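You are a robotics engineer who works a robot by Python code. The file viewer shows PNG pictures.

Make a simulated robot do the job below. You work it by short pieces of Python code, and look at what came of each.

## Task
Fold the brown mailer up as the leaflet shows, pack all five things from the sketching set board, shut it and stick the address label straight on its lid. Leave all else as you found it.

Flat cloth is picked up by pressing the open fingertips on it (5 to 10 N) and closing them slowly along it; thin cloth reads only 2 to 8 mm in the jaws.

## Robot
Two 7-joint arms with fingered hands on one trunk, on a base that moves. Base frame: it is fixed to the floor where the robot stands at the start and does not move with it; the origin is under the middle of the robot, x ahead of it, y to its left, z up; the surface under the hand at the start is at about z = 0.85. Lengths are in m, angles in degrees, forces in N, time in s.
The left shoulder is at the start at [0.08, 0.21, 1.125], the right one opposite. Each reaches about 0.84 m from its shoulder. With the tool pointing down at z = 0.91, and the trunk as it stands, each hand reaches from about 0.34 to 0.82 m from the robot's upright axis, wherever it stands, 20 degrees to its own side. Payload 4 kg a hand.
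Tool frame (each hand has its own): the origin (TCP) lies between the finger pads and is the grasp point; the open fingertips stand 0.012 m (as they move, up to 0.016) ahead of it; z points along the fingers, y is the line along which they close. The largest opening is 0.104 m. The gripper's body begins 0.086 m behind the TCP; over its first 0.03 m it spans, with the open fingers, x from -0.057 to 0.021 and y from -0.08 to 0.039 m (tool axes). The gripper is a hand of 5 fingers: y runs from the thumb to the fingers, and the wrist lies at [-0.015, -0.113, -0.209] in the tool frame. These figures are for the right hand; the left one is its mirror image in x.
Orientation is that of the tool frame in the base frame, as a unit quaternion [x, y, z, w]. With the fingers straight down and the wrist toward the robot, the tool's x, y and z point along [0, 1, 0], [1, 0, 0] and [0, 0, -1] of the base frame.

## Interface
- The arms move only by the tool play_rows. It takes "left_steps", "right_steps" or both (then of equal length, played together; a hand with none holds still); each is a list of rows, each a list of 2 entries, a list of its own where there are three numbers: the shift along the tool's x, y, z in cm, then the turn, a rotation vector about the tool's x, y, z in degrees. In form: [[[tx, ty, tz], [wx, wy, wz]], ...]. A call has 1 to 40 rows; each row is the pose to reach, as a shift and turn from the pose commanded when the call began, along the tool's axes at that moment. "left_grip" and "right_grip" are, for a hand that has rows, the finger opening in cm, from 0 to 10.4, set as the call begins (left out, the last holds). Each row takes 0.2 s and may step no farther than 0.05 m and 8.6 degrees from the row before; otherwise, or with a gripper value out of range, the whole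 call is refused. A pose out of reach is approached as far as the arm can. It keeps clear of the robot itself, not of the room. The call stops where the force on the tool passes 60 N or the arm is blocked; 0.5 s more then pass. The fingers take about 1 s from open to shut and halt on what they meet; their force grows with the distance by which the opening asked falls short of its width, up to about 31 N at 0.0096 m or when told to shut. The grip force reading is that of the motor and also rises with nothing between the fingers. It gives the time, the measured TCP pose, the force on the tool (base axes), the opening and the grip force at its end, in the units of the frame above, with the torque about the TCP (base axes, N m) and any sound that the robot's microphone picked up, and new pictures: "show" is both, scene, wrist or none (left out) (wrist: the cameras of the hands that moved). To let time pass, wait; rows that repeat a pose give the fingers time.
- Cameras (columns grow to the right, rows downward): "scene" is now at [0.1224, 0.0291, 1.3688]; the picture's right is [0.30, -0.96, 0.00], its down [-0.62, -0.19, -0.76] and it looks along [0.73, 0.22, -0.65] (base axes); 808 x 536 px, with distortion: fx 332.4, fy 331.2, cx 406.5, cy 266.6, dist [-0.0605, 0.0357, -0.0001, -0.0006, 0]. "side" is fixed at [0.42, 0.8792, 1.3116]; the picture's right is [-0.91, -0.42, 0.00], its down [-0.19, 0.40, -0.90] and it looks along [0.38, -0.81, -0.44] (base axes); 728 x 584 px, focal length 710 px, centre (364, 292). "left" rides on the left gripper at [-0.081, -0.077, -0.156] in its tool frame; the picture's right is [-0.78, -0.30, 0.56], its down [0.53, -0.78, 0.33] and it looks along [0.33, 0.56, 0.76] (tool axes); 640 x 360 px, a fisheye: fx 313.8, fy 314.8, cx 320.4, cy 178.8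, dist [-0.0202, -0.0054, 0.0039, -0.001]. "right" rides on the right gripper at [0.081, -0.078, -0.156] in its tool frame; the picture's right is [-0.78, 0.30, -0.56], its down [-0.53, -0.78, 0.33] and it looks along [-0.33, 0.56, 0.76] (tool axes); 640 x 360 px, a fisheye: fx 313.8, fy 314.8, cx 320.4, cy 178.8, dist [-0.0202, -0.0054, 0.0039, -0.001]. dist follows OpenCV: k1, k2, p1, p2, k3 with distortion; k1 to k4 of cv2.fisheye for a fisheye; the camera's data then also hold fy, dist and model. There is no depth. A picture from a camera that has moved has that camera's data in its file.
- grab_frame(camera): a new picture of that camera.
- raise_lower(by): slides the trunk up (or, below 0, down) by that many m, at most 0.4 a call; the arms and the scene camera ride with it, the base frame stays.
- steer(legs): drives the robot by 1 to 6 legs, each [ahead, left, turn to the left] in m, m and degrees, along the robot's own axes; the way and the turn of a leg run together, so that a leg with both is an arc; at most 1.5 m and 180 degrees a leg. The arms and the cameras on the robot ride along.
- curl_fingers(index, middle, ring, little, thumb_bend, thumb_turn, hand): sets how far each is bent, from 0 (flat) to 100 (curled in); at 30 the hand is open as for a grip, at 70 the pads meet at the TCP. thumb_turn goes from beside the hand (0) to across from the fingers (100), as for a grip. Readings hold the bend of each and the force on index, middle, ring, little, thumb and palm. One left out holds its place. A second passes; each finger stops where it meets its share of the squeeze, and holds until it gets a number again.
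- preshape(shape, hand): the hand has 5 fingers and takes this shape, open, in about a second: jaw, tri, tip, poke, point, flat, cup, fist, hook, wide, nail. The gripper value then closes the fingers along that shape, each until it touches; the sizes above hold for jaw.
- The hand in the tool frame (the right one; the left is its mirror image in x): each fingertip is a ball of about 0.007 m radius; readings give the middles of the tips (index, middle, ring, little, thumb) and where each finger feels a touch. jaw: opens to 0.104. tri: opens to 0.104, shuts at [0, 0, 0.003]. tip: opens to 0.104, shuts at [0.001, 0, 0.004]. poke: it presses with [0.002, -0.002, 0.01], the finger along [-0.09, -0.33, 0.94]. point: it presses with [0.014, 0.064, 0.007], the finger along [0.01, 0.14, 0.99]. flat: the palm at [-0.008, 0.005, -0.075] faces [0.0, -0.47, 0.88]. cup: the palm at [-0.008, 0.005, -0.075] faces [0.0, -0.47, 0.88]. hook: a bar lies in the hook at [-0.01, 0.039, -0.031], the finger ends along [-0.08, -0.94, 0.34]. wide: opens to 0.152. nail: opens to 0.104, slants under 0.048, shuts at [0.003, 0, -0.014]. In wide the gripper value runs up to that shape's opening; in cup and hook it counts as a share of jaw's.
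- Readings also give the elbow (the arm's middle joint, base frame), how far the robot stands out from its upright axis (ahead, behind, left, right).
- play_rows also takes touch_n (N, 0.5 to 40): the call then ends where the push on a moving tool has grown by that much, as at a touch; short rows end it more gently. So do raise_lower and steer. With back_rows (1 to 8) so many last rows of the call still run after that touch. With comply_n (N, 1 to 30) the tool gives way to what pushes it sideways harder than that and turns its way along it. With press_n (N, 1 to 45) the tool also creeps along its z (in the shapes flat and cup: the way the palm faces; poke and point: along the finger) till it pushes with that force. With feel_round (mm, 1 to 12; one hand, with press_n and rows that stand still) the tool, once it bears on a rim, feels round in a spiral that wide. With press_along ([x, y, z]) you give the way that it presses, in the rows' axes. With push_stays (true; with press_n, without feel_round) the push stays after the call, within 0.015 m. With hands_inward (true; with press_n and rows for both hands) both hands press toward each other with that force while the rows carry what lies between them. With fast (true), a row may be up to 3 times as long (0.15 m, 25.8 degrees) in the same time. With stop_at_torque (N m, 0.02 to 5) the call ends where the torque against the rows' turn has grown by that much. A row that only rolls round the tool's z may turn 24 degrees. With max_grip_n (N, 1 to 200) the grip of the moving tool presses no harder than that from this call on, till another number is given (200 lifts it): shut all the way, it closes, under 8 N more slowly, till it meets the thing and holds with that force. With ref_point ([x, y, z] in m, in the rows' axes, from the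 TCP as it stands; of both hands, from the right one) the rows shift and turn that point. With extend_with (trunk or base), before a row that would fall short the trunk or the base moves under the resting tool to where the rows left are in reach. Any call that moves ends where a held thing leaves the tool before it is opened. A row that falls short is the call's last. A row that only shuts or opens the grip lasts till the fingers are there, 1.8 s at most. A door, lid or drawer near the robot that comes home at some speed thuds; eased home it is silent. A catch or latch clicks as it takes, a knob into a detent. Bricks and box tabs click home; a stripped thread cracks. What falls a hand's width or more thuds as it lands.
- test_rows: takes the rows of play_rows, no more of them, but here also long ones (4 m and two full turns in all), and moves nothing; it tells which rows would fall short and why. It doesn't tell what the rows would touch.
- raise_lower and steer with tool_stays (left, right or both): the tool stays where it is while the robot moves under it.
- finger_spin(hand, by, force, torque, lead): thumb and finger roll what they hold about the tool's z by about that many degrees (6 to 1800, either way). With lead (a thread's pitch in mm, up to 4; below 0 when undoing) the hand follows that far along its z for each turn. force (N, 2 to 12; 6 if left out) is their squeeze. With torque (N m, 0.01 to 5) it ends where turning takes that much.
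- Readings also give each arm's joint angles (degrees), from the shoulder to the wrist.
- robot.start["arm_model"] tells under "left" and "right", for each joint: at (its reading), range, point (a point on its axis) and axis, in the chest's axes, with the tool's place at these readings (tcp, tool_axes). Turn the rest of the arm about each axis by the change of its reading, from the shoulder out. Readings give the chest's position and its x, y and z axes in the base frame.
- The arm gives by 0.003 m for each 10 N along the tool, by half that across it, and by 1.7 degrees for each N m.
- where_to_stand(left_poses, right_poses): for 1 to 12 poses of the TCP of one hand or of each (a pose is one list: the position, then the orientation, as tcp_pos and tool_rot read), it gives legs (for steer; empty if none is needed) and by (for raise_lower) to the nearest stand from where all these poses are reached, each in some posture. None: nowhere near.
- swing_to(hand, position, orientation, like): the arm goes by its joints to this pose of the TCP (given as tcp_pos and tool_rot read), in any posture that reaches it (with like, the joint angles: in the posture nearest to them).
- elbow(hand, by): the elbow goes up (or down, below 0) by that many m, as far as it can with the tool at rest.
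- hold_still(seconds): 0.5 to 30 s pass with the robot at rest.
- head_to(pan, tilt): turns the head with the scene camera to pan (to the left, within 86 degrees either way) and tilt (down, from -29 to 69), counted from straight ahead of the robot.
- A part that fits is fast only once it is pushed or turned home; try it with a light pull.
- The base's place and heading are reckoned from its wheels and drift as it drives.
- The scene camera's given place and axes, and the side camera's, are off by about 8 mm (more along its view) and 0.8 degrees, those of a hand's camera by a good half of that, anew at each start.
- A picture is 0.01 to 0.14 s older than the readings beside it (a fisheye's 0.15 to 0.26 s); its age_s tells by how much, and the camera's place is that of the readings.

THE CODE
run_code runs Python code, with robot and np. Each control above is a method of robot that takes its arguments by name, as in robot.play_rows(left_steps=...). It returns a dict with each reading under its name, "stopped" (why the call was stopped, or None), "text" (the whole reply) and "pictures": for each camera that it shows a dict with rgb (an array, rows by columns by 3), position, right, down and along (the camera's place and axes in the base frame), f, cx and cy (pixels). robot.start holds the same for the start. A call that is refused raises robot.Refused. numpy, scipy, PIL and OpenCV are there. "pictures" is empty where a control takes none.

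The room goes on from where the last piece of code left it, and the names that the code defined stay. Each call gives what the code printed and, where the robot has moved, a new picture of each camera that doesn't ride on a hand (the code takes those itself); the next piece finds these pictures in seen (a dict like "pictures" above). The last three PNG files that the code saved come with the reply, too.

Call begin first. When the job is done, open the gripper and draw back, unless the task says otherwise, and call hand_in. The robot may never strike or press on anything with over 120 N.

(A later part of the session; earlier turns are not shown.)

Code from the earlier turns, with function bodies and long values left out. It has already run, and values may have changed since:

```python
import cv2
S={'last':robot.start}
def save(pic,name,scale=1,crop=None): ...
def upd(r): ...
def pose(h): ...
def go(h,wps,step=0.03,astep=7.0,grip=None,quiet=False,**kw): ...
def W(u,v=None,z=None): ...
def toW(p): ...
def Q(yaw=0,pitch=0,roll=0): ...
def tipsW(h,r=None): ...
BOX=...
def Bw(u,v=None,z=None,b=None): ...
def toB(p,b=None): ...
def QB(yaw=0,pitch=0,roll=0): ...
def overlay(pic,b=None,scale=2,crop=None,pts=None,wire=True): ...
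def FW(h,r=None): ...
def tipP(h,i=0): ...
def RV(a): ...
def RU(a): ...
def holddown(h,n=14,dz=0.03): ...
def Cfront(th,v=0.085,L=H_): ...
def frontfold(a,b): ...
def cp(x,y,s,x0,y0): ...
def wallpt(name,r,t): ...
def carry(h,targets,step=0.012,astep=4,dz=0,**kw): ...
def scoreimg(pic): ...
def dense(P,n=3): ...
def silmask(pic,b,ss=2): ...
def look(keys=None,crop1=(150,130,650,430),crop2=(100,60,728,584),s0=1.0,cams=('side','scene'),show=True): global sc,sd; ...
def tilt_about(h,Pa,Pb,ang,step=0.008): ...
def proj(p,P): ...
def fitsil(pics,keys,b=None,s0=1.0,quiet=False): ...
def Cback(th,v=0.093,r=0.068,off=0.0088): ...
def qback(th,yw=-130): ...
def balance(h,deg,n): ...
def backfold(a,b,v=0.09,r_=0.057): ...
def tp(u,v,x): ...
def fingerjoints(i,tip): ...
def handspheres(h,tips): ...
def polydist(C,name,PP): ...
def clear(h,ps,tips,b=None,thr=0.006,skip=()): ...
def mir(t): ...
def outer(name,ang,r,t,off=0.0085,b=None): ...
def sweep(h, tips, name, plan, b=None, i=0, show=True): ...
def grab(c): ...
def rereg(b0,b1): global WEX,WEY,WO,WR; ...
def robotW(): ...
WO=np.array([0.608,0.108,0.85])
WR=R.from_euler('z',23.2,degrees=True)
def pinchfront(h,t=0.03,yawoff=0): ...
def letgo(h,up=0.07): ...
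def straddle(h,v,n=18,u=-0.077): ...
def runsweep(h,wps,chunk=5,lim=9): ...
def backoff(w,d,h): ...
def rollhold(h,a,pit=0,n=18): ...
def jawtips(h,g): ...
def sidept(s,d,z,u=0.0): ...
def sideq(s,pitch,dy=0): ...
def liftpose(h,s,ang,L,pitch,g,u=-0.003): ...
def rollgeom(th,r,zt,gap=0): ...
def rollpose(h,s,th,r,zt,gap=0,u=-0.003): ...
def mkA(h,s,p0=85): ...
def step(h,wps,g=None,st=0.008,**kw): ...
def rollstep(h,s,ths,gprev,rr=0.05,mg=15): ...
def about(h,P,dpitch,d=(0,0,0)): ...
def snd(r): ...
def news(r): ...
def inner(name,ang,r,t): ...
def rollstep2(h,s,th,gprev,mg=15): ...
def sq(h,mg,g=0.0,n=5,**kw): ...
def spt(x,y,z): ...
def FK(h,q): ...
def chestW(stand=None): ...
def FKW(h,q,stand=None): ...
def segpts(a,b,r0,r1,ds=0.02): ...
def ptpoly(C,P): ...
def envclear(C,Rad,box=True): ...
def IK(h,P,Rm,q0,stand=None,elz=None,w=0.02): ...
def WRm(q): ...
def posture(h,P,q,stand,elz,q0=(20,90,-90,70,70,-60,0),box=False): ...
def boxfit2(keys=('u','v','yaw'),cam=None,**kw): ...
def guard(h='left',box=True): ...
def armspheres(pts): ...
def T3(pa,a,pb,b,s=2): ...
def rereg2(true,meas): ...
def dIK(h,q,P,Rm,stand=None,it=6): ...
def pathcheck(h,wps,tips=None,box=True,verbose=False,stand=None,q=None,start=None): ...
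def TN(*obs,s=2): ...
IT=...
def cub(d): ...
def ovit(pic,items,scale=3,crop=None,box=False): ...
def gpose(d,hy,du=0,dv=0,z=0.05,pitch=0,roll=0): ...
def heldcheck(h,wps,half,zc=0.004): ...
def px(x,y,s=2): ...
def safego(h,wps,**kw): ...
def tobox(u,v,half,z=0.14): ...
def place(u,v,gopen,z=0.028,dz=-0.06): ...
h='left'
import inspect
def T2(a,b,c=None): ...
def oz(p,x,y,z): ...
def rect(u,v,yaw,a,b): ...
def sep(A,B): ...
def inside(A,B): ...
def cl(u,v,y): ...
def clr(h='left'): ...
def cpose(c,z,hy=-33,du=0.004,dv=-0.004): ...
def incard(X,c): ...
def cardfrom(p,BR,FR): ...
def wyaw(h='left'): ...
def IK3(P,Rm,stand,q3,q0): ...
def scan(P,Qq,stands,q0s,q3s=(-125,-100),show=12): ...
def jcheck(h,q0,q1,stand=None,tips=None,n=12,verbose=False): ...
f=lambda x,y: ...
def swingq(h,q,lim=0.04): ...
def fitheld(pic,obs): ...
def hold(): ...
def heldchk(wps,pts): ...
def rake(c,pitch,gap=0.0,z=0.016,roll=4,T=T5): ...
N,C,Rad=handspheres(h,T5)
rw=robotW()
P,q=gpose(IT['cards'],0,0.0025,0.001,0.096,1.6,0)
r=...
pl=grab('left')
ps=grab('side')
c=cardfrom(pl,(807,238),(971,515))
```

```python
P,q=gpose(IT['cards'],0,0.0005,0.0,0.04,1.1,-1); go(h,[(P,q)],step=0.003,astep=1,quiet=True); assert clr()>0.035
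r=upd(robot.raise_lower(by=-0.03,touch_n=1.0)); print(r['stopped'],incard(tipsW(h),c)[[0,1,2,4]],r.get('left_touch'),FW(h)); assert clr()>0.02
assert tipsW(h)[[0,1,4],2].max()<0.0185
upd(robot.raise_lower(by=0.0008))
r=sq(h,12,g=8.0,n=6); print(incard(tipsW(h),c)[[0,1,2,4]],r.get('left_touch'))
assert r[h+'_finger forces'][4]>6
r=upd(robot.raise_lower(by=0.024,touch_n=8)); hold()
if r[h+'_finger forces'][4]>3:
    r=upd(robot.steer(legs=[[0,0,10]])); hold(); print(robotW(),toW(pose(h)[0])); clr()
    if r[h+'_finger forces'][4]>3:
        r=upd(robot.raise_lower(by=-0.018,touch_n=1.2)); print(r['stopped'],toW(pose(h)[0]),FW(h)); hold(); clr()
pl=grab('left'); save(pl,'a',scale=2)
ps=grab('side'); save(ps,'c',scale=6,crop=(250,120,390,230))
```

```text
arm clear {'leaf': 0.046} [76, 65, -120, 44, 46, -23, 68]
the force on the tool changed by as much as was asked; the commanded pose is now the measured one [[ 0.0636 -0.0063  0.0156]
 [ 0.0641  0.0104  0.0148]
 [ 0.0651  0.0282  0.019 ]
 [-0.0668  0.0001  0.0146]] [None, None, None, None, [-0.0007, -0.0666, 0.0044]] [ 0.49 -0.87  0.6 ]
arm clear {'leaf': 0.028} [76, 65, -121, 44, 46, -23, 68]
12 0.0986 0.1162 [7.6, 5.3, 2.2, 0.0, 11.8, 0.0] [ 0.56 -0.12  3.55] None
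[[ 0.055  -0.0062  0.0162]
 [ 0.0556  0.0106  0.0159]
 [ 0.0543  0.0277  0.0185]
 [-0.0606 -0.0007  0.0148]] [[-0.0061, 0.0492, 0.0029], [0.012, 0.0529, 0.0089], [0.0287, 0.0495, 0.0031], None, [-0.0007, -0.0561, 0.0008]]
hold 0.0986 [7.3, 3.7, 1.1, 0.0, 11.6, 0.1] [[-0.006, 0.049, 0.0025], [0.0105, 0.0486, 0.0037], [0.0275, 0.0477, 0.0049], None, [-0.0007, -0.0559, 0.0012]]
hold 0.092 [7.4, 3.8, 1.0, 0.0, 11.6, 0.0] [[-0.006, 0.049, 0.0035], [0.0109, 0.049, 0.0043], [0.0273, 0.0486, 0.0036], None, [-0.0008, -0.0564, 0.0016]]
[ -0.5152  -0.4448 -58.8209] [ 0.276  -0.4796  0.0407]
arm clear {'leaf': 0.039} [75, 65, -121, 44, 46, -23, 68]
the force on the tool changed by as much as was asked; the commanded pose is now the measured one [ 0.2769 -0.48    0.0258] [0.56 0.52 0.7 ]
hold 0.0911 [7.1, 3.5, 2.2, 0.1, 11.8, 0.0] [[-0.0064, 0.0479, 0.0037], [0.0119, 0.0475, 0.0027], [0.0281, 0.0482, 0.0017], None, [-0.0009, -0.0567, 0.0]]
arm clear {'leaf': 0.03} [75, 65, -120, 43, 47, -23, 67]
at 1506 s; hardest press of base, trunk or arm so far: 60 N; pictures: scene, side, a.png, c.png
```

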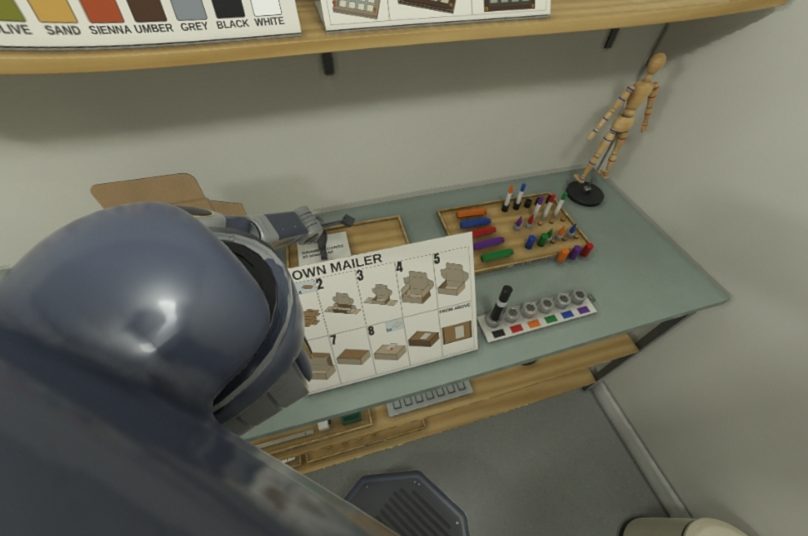

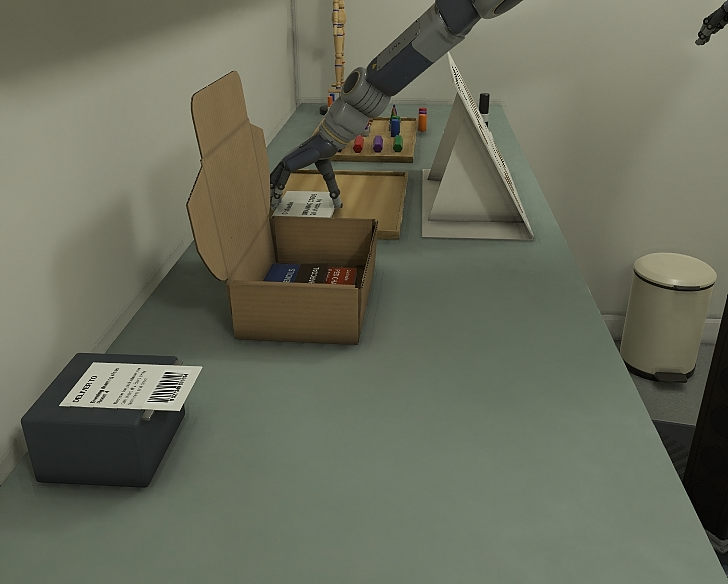

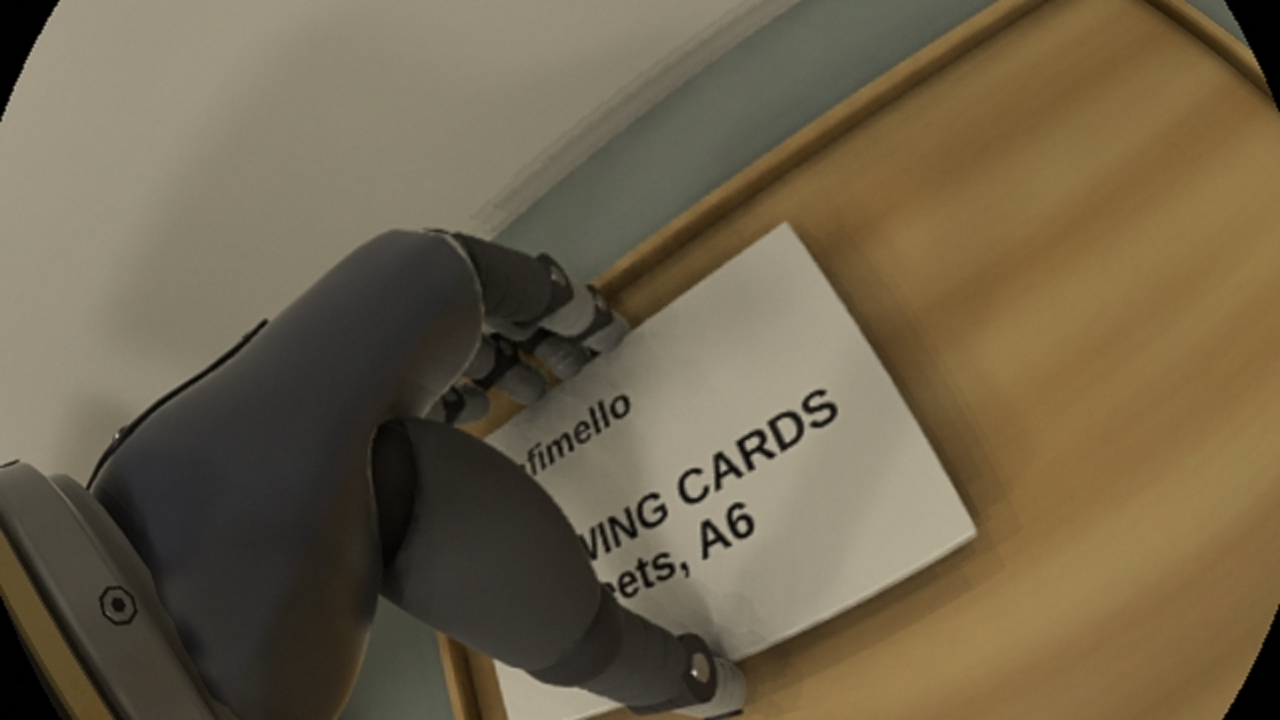

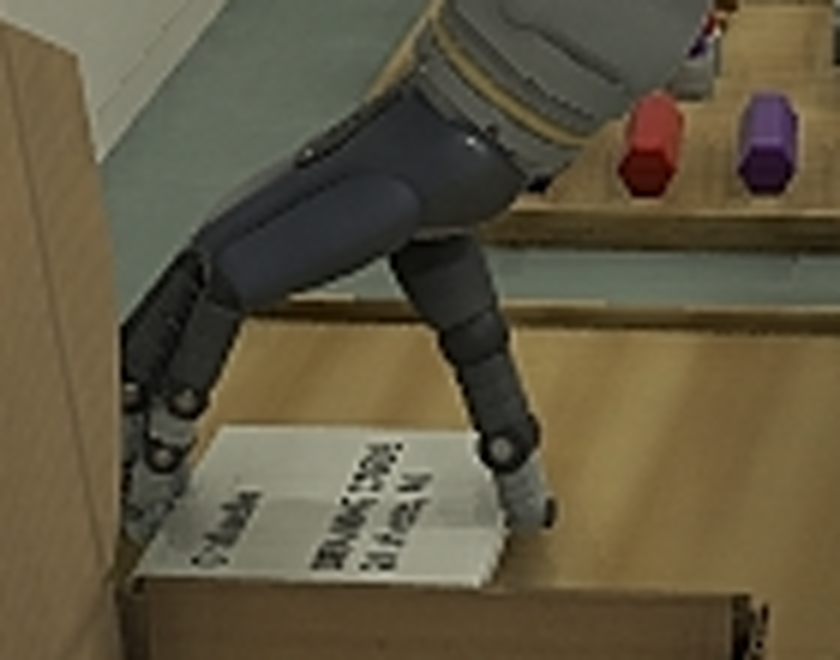

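```python
print(tipsW(h)[[0,1,2,4]])
sq(h,12,g=11.0,n=5); print(tipsW(h)[[0,1,2,4]])
r=upd(robot.raise_lower(by=-0.0042,touch_n=1.5)); print(r['stopped'],tipsW(h)[[0,1,2,4]]); assert clr()>0.02
r=sq(h,12,g=8.0,n=7); print(tipsW(h)[[0,1,2,4]],r.get('left_touch'))
r=upd(robot.raise_lower(by=0.015,touch_n=8)); hold(); p1=grab('left')
upd(robot.hold_still(seconds=8)); hold(); print(FW(h),S['last'][h+'_fingertips']); p2=grab('left')
save(np.concatenate([p1['rgb'][80:360,200:540],p2['rgb'][80:360,200:540]],1),'a',scale=2)
ps=grab('side'); save(ps,'c',scale=6,crop=(250,120,390,230))
```

```text
[[ 0.3289 -0.4902  0.0233]
 [ 0.3305 -0.4728  0.0233]
 [ 0.3322 -0.457   0.0263]
 [ 0.2151 -0.476   0.0233]]
12 0.1117 0.1243 [0.0, 0.1, 0.0, 0.1, 0.3, 0.0] [-0.02 -0.04 -0.07] None
[[ 0.3371 -0.4913  0.0265]
 [ 0.3394 -0.4742  0.0242]
 [ 0.3401 -0.4584  0.0278]
 [ 0.2146 -0.4758  0.0245]]
None [[ 0.3363 -0.489   0.0236]
 [ 0.3386 -0.472   0.0213]
 [ 0.3392 -0.4561  0.0249]
 [ 0.213  -0.4733  0.0209]]
arm clear {'leaf': 0.027} [75, 65, -120, 43, 47, -23, 67]
12 0.0984 0.1171 [5.6, 3.9, 1.9, 0.0, 11.0, 0.1] [ 0.01 -0.13  1.13] None
[[ 0.3337 -0.4877  0.0212]
 [ 0.3343 -0.4717  0.0203]
 [ 0.3344 -0.4553  0.0236]
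 [ 0.2166 -0.4745  0.0195]] [[-0.0057, 0.0523, -0.001], [0.0107, 0.0518, 0.0042], [0.027, 0.0523, -0.0003], None, [-0.0012, -0.0541, -0.0024]]
hold 0.0978 [5.4, 3.8, 2.0, 0.0, 11.2, 0.1] [[-0.0064, 0.0519, -0.0013], [0.0109, 0.0521, 0.0037], [0.027, 0.0523, -0.0001], None, [-0.0001, -0.054, -0.0033]]
hold 0.099 [5.3, 3.3, 1.5, 0.1, 9.8, 0.1] [[-0.0062, 0.0525, -0.001], [0.0119, 0.0513, 0.004], [0.0268, 0.0513, 0.0001], None, [0.0002, -0.0533, -0.002]]
[-0.04  0.01 -0.86] [[-0.0057, 0.0571, 0.0023], [0.0124, 0.0571, 0.0039], [0.0278, 0.0573, 0.0004], [0.0419, 0.0525, -0.0169], [-0.0001, -0.0595, 0.001]]
at 1521 s; hardest press of base, trunk or arm so far: 60 N; pictures: scene, side, a.png, c.png
```

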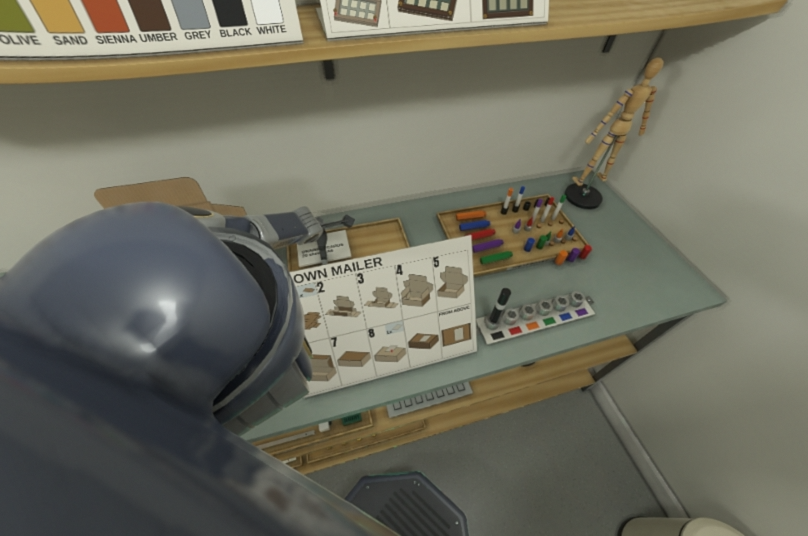

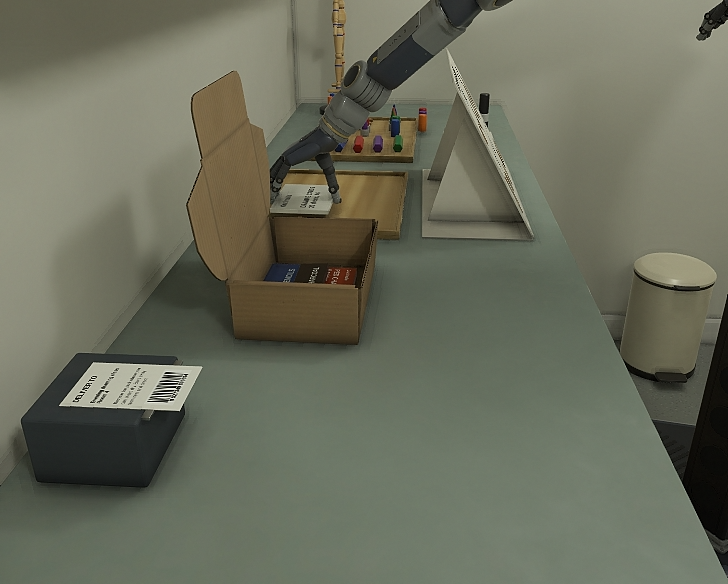

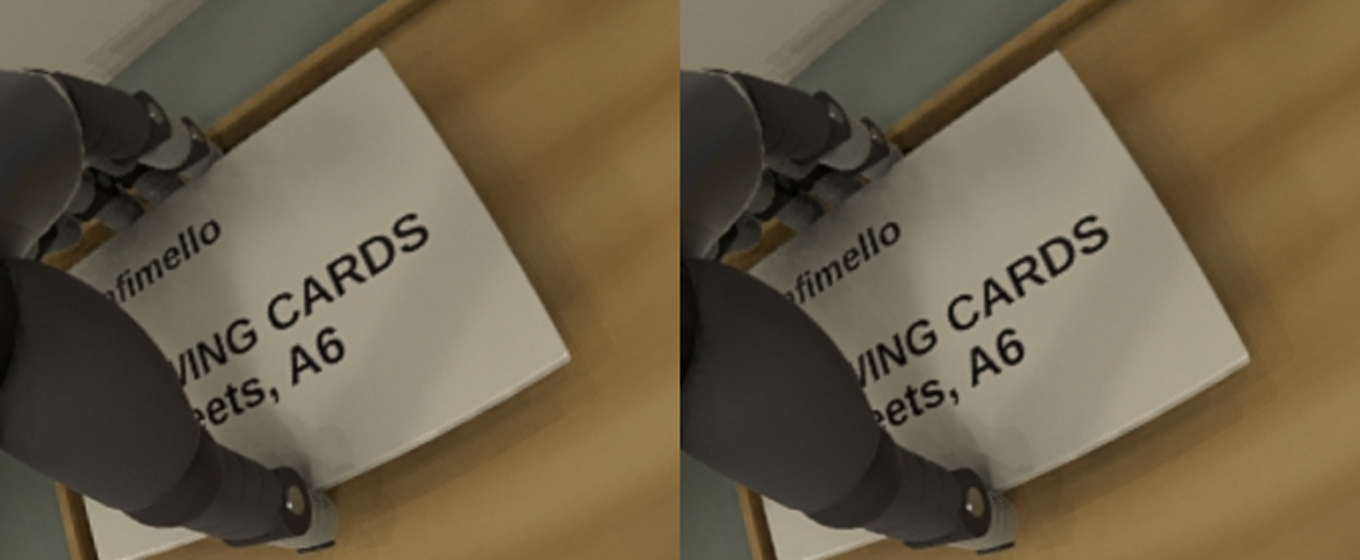

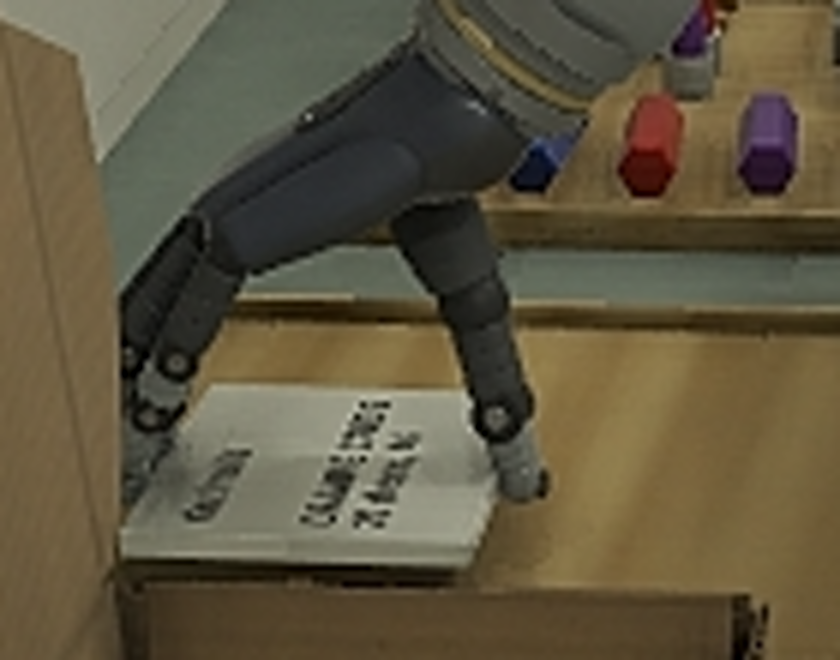

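```python
HBt=np.array([[x,y,z] for x in np.linspace(-0.074,0.074,5) for y in(-0.0535,0,0.0515) for z in(-0.003,0.005)])
def turncheck(dh,q=None,held=True,du=0,dv=0):
    rw=robotW(); q=S['last'][h+'_joint angles'] if q is None else q; m={}
    N,C,Rad=handspheres(h,S['last'][h+'_fingertips'])
    for k in np.linspace(0,1,9):
        st=(rw[0]+du*k,rw[1]+dv*k,rw[2]+dh*k,chestW()[0][2]); pts,tcp,Rt=FKW(h,q,st); X=tcp+HBt@Rt.T
        d=envclear(*armspheres(pts)); d2=envclear(tcp+C@Rt.T,Rad); d3=envclear(X,np.zeros(len(X))) if held else d
        for k_ in d: m[k_]=min(m.get(k_,9),d[k_],d2[k_],d3[k_])
    print('turn',np.round(tcp,3),{k_:round(float(v),3) for k_,v in m.items() if v<0.12}); return min(m.values())
r=upd(robot.raise_lower(by=0.068,touch_n=8)); hold(); print(chestW()[0],toW(pose(h)[0]))
wps=[(W(0.265,-0.475,0.145),Q(-4,1.1,-1)),(W(0.215,-0.465,0.165),Q(-4,1.1,-1))]
assert heldchk(wps,HBt)>0.04
safego(h,wps,lim=0.05,step=0.01); hold(); clr()
assert turncheck(14)>0.03
r=upd(robot.steer(legs=[[0,0,14]],touch_n=8)); hold(); print(robotW(),toW(pose(h)[0])); clr()
pl=grab('left'); save(overlay(pl,scale=2),'a')
```

```text
hold 0.1015 [5.7, 3.1, 1.6, 0.0, 10.0, 0.1] [[-0.0055, 0.051, 0.0], [0.0112, 0.0509, 0.0041], [0.0271, 0.0509, 0.0004], None, [-0.0003, -0.0528, -0.002]]
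[-0.5059 -0.4442  0.6149] [ 0.2752 -0.4797  0.1002]
held {'box': 0.086}
path {'leaf': [0.082, 0.084]} err 0.0 q [91, 72, -121, 73, 34, -36, 79] el [-0.05 -0.23  0.53]
 at [ 0.2165 -0.4648  0.166 ] [91, 73, -121, 74, 34, -36, 79]  
hold 0.1016 [6.2, 3.0, 0.9, 0.0, 10.0, 0.0] [[-0.0062, 0.0516, 0.0017], [0.0111, 0.0505, 0.0042], [0.0273, 0.0512, 0.0], None, [0.0005, -0.0537, -0.0004]]
arm clear {} [91, 73, -121, 74, 34, -36, 79]
turn [ 0.191 -0.29   0.168] {'leaf': 0.072, 'box': 0.049}
hold 0.1022 [6.3, 3.2, 0.7, 0.0, 10.0, 0.1] [[-0.0058, 0.0522, 0.0014], [0.0111, 0.0513, 0.0036], [0.0271, 0.0501, 0.0008], None, [0.0004, -0.0538, -0.001]]
[ -0.5082  -0.4478 -45.3209] [ 0.203  -0.2969  0.1666]
arm clear {} [91, 73, -121, 74, 34, -36, 79]
at 1531 s; hardest press of base, trunk or arm so far: 60 N; pictures: scene, side, a.png
```

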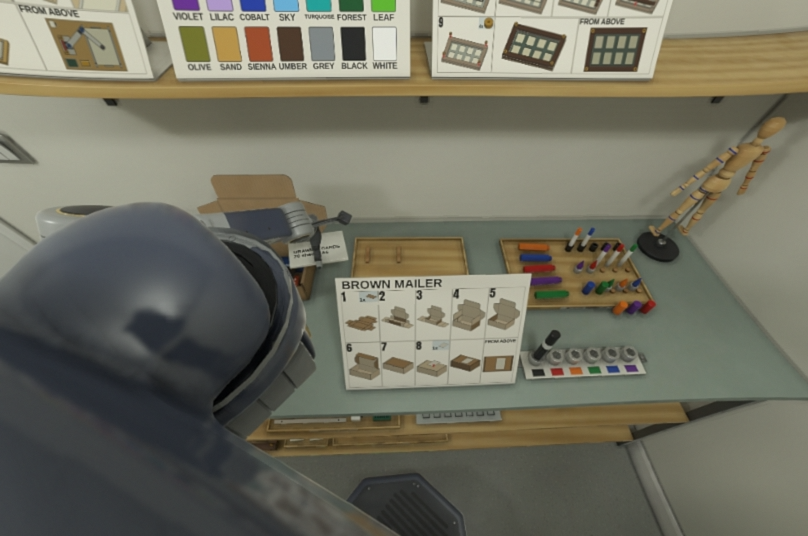

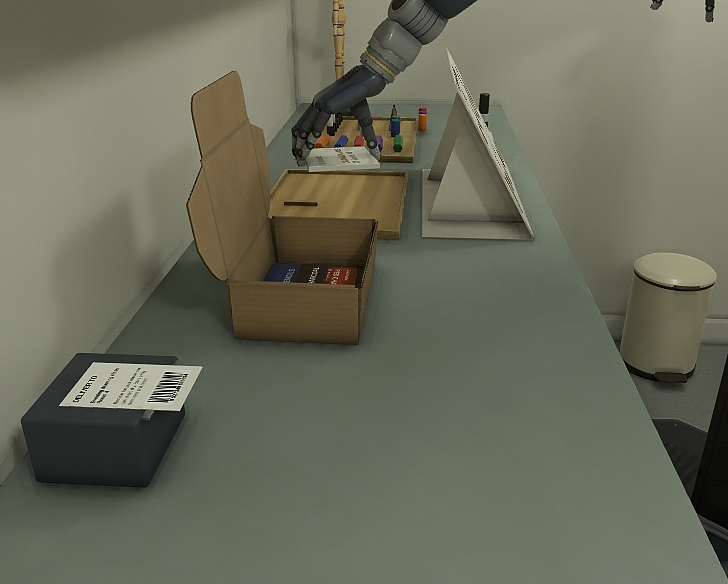

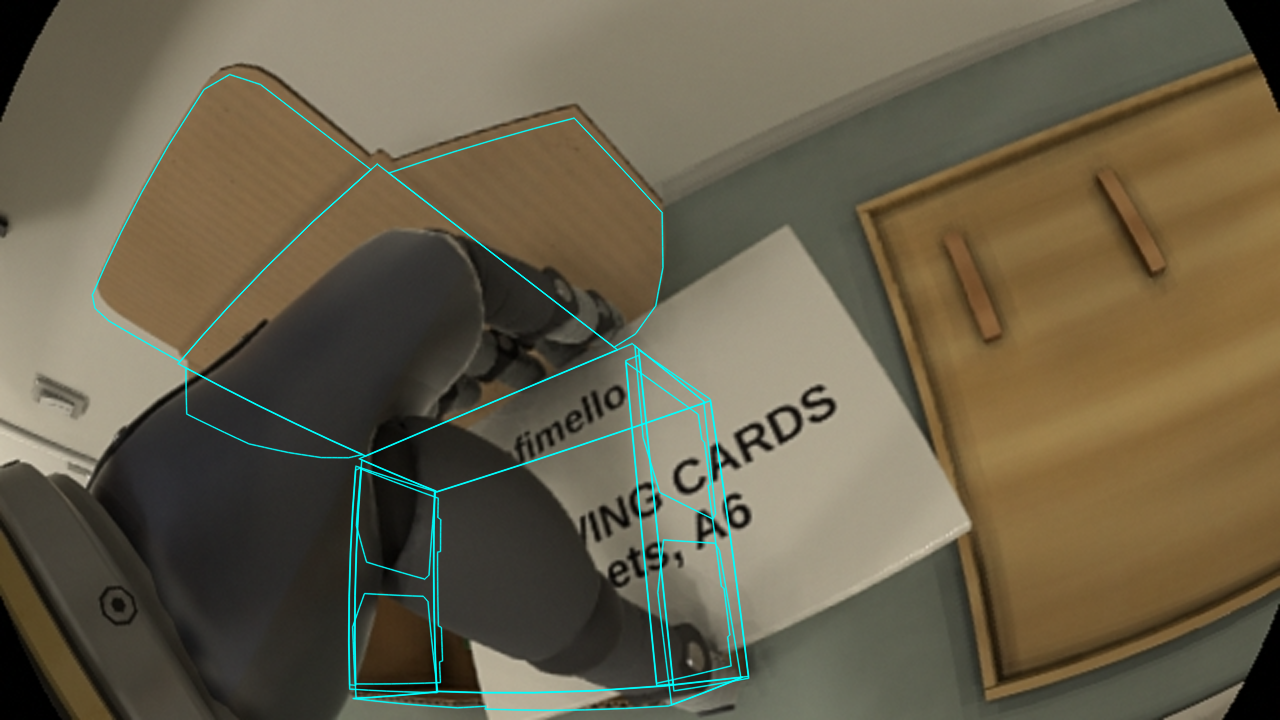

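```python
BOX['u']+=0.003; BOX['v']-=0.003
wps=[(Bw(-0.015,-0.08,0.15),QB(3,1.1,-1)),(Bw(0.0,0.0,0.135),QB(0,1.1,-1))]
assert heldchk(wps,HBt)>0.015
safego(h,wps,lim=0.008,step=0.015,astep=3); hold(); clr()
pl=grab('left'); save(overlay(pl,scale=2),'a')
print(clear(h,(Bw(0.0,0,0.035),QB(0,1.1,-1)),np.array(S['last'][h+'_fingertips']),BOX,0.03))
```

```text
held {'box': 0.039}
path {'leaf': [0.099, 0.1], 'box': [0.136, 0.025]} err 0.0001 q [95, 65, -107, 35, 112, -25, -33] el [-0.14 -0.13  0.49]
 at [ 0.2369 -0.131   0.1351] [96, 65, -107, 36, 110, -25, -31]  
hold 0.1 [5.1, 3.7, 1.1, 0.0, 9.5, 0.1] [[-0.0057, 0.0519, 0.0018], [0.0112, 0.0522, 0.0032], [0.027, 0.0514, 0.0011], None, [0.0003, -0.0529, 0.0006]]
arm clear {} [96, 65, -107, 36, 110, -25, -31]
['base/thumb3:23', 'front/thumb3:15', 'back/middle2:16', 'lid/middle1:23', 'table/thumb3:26']
at 1534 s; hardest press of base, trunk or arm so far: 60 N; pictures: scene, side, a.png
```

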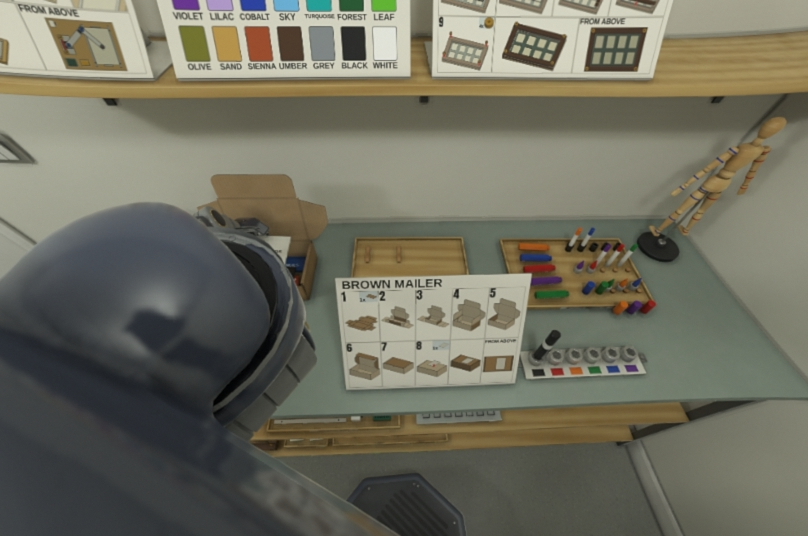

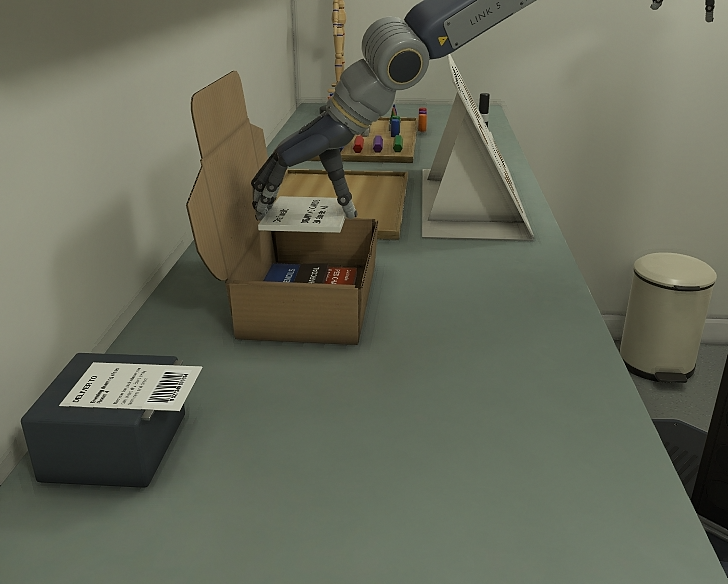

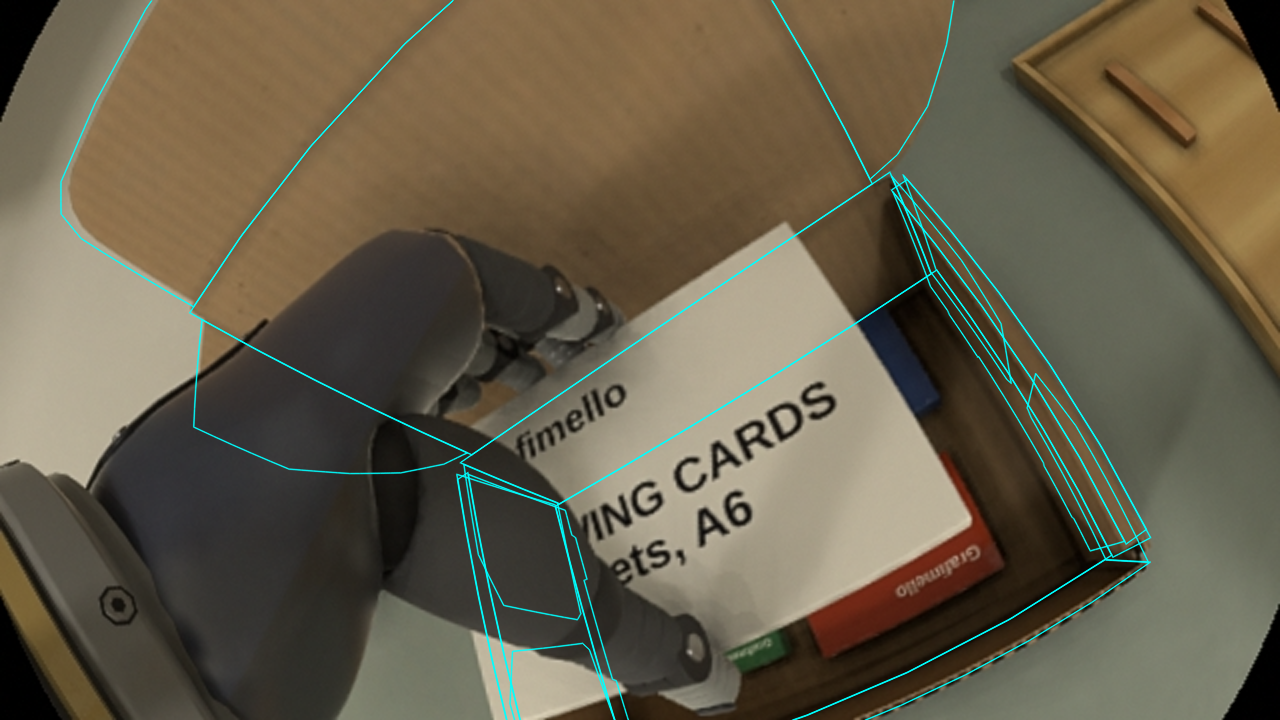

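```python
r=upd(robot.raise_lower(by=-0.08)); hold(); print(toB(pose(h)[0]))
r=upd(robot.raise_lower(by=-0.03,touch_n=1.5)); print(r['stopped'],toB(pose(h)[0]),FW(h)); hold()
sq(h,12,g=11.0,n=5)
r=upd(robot.raise_lower(by=0.06,touch_n=3)); print(r['stopped'],r[h+'_finger forces'])
sq(h,200,g=8.0,n=3)
r=upd(robot.raise_lower(by=0.035)); print(chestW()[0],toB(pose(h)[0]))
safego(h,[(Bw(-0.04,-0.02,0.19),QB(0,0,8))],lim=0.015,step=0.015)
pl=grab('left'); save(overlay(pl,scale=2),'a')
```

```text
hold 0.1001 [5.0, 3.7, 1.0, 0.0, 9.4, 0.0] [[-0.0058, 0.052, 0.0015], [0.0113, 0.0515, 0.0037], [0.0266, 0.0507, 0.0009], None, [-0.0003, -0.0526, 0.0001]]
[-0.0028 -0.0016  0.0554]
the force on the tool changed by as much as was asked; the commanded pose is now the measured one [-0.0007 -0.0002  0.0338] [0.04 0.09 0.7 ]
hold 0.1004 [5.4, 3.7, 1.1, 0.1, 9.9, 0.0] [[-0.0064, 0.0525, 0.0003], [0.0118, 0.052, 0.0039], [0.0272, 0.0513, 0.0009], None, [0.0003, -0.0531, 0.0001]]
12 0.1076 0.1239 [0.1, 0.1, 0.1, 0.0, 0.0, 0.1] [-0.01 -0.15 -0.12] None
None [0.0, 0.0, 0.0, 0.1, 0.0, 0.1]
200 0.0795 0.0949 [0.1, 0.1, 0.0, 0.1, 0.0, 0.0] [ 0.06 -0.03  0.05] None
[-0.5064 -0.4427  0.6058] [-0.0015 -0.0007  0.1283]
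path {'box': [0.148, 0.043]} err 0.0 q [96, 89, -138, 67, 71, -12, 38] el [-0.13 -0.11  0.61]
 at [ 0.1955 -0.1465  0.192 ] [100, 86, -131, 67, 70, -16, 32]
at 1548 s; hardest press of base, trunk or arm so far: 60 N; pictures: scene, side, a.png
```

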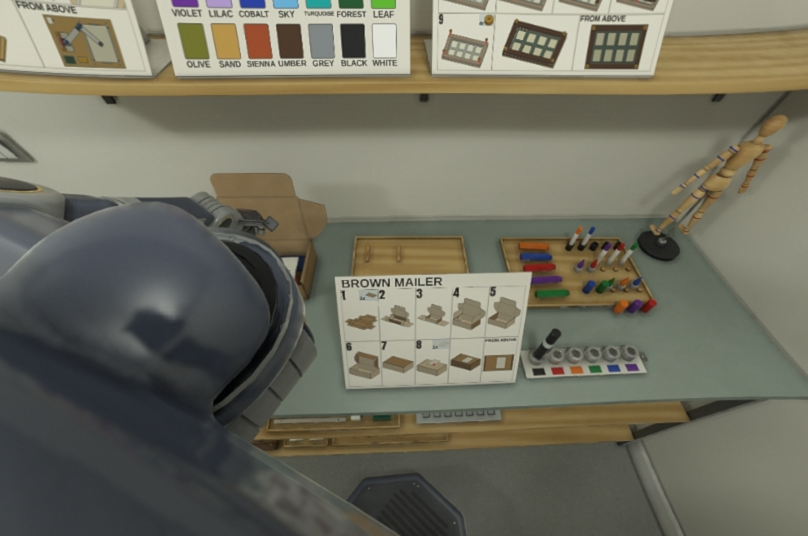

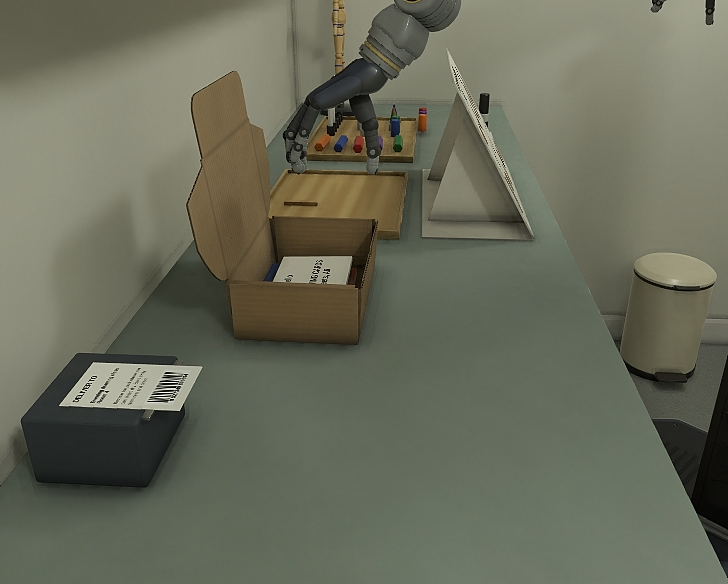

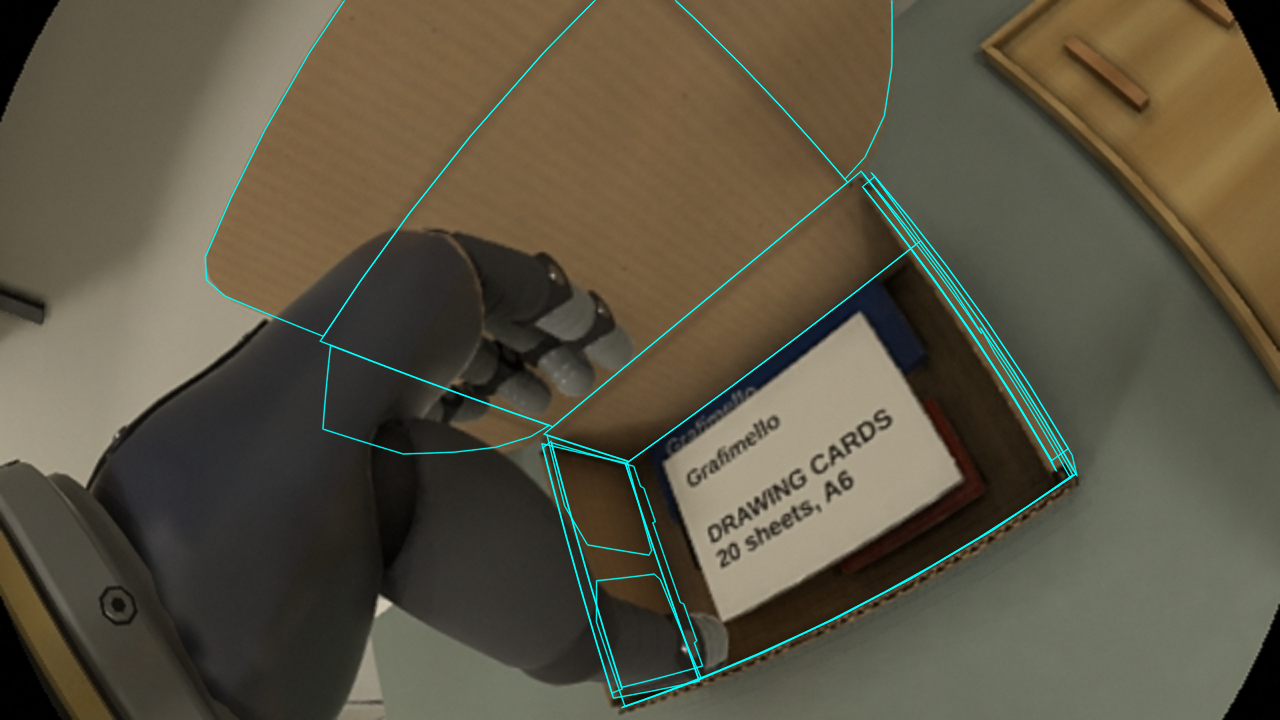

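```python
safego(h,[(W(0.12,-0.16,0.25),Q(0,5,5))],lim=0.04); clr()
rw=robotW(); print(rw)
print(turncheck(0,held=False,du=-0.04),turncheck(42,held=False,du=-0.04))
qR=S['last']['right_joint angles']; N,C,Rad=handspheres('right',S['last']['right_fingertips'])
for st in [(rw[0]-0.04,rw[1],rw[2]+d,0.606) for d in (0,20,42)]+[(rw[0]-0.04+0.06*s,rw[1]+s,rw[2]+42,0.606) for s in (0.15,0.3,0.42)]:
    pts,tcp,Rt=FKW('right',qR,st); print(np.round(tcp,2),round(min(envclear(tcp+C@Rt.T,Rad).values()),3),np.round(FKW(h,S['last'][h+'_joint angles'],st)[1],2))
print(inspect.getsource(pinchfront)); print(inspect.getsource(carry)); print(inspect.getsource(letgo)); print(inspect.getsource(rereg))
```

```text
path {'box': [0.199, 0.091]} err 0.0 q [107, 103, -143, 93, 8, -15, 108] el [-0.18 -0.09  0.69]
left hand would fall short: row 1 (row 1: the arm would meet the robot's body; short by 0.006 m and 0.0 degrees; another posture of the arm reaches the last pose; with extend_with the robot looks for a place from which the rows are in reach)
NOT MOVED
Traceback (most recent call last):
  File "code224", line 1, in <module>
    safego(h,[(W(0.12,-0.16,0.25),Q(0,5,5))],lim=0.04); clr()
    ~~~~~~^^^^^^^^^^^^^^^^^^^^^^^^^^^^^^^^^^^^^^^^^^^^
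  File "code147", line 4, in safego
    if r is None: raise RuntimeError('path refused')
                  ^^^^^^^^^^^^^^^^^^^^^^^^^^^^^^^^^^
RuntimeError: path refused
at 1548 s; hardest press of base, trunk or arm so far: 60 N; pictures: scene, side
```

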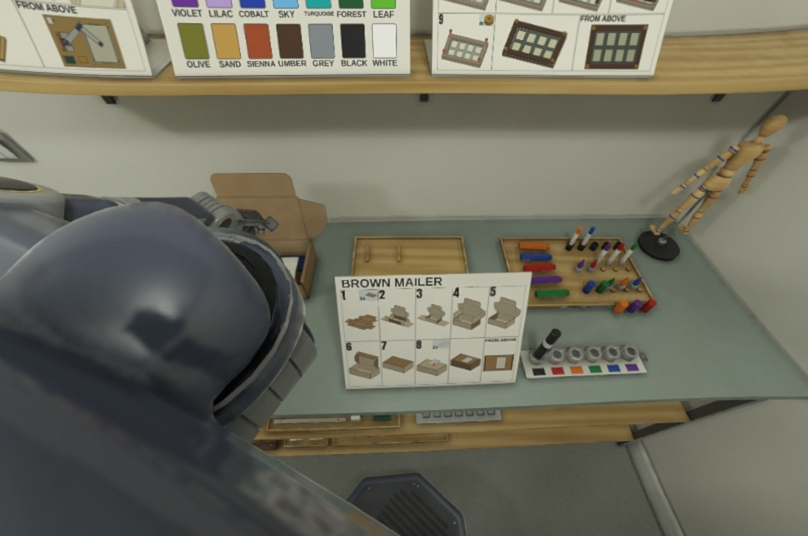

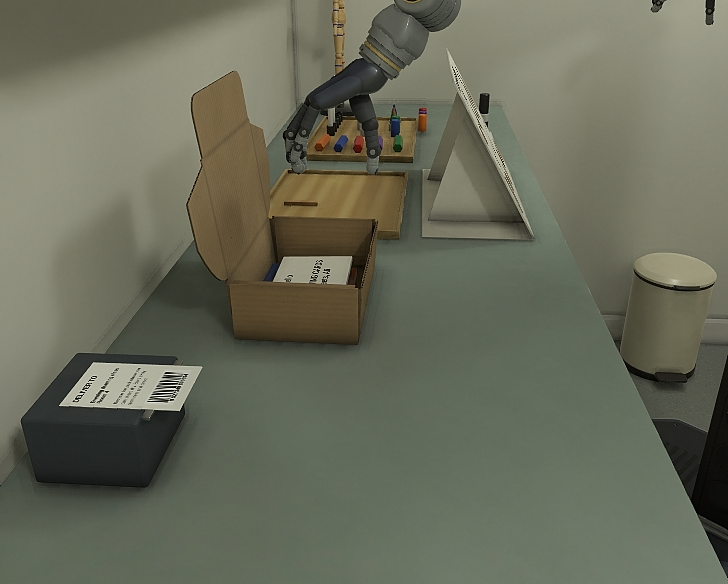

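```python
def legW(du,dv,dh=0):
    hd=np.radians(robotW()[2]); return [du*np.cos(hd)+dv*np.sin(hd),-du*np.sin(hd)+dv*np.cos(hd),dh]
a=turncheck(0,held=False,du=-0.07); assert a>0.03
r=upd(robot.steer(legs=[legW(-0.07,0)])); print(r['stopped'],robotW())
a=turncheck(42,held=False); assert a>0.05
rw=robotW(); qR=S['last']['right_joint angles']; N,C,Rad=handspheres('right',S['last']['right_fingertips'])
for st in [(rw[0],rw[1],rw[2]+d,0.606) for d in (0,20,42)]+[(rw[0]+0.06*s,rw[1]+s,rw[2]+42,0.606) for s in (0.15,0.3,0.42)]:
    pts,tcp,Rt=FKW('right',qR,st); print(np.round(tcp,2),round(min(envclear(tcp+C@Rt.T,Rad).values()),3),np.round(FKW(h,S['last'][h+'_joint angles'],st)[1],2))
r=upd(robot.steer(legs=[[0,0,42]])); print(r['stopped'],robotW(),toW(pose(h)[0]))
upd(robot.head_to(pan=25,tilt=45))
```

```text
turn [ 0.123 -0.151  0.195] {'leaf': 0.116, 'box': 0.078}
None [ -0.579   -0.4421 -45.6209]
turn [-0.254  0.246  0.196] {'leaf': 0.119, 'box': 0.106}
[-0.6  -0.88  0.32] 0.509 [ 0.12 -0.15  0.19]
[-0.45 -0.86  0.32] 0.367 [-0.02  0.07  0.19]
[-0.3  -0.78  0.32] 0.226 [-0.25  0.25  0.19]
[-0.29 -0.63  0.32] 0.225 [-0.25  0.4   0.19]
[-0.28 -0.48  0.32] 0.226 [-0.24  0.55  0.19]
[-0.27 -0.36  0.32] 0.226 [-0.23  0.67  0.19]
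None [-0.5757 -0.4483 -4.5209] [-0.2413  0.2404  0.1937]
at 1553 s; hardest press of base, trunk or arm so far: 60 N; pictures: scene, side
```

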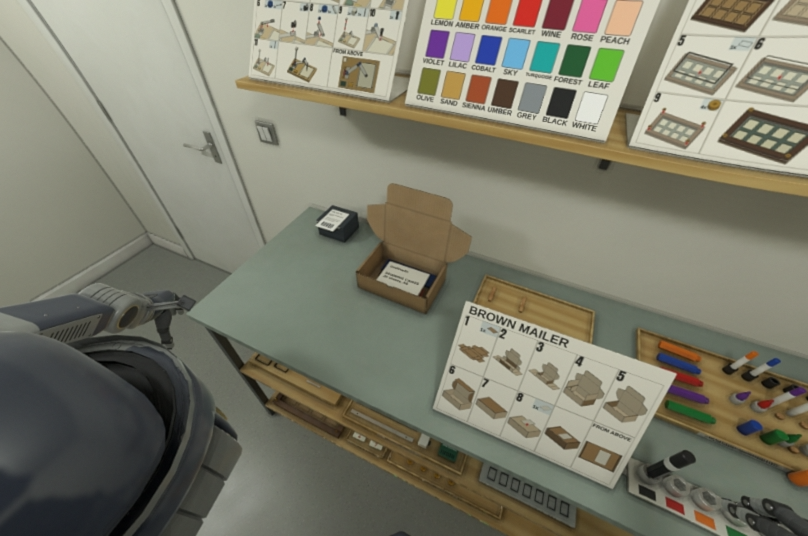

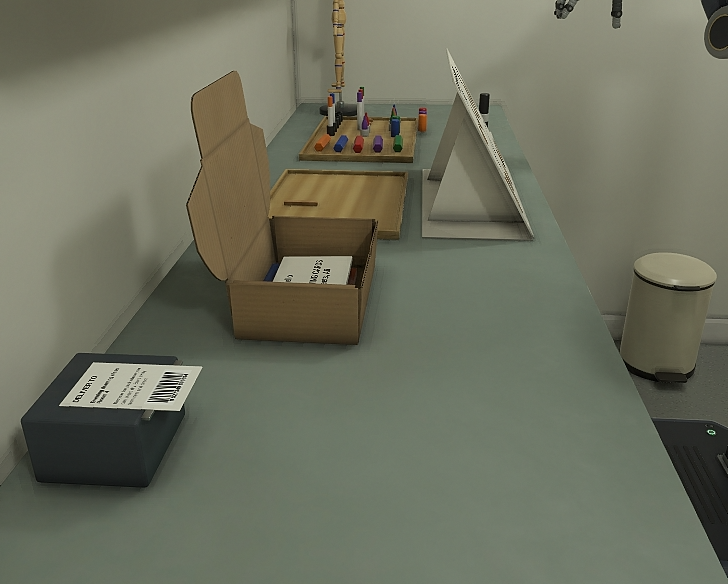

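```python
upd(robot.head_to(pan=-10,tilt=52))
pics=[grab('scene') for _ in range(1)]
p=pics[0]
A=np.array([0.022,-0.364,0.268]);B=np.array([-0.004,-0.785,0.268]);Cc=np.array([-0.133,-0.358,0.0])
xs,ys=np.meshgrid(np.linspace(-0.02,1.04,1400),np.linspace(0.0,1.02,950))
X=A+xs[...,None]*(B-A)+ys[...,None]*(Cc-A)
Xb=WO+WR.apply(X.reshape(-1,3)); uv=proj(p,Xb).reshape(950,1400,2).astype(np.float32)
save(cv2.remap(p['rgb'],uv[...,0],uv[...,1],cv2.INTER_CUBIC),'a')
import glob; print(glob.glob('*.png'))
```

```text
['a.png', 'c.png', 'b.png']
at 1555 s; hardest press of base, trunk or arm so far: 60 N; pictures: scene, side, a.png
```

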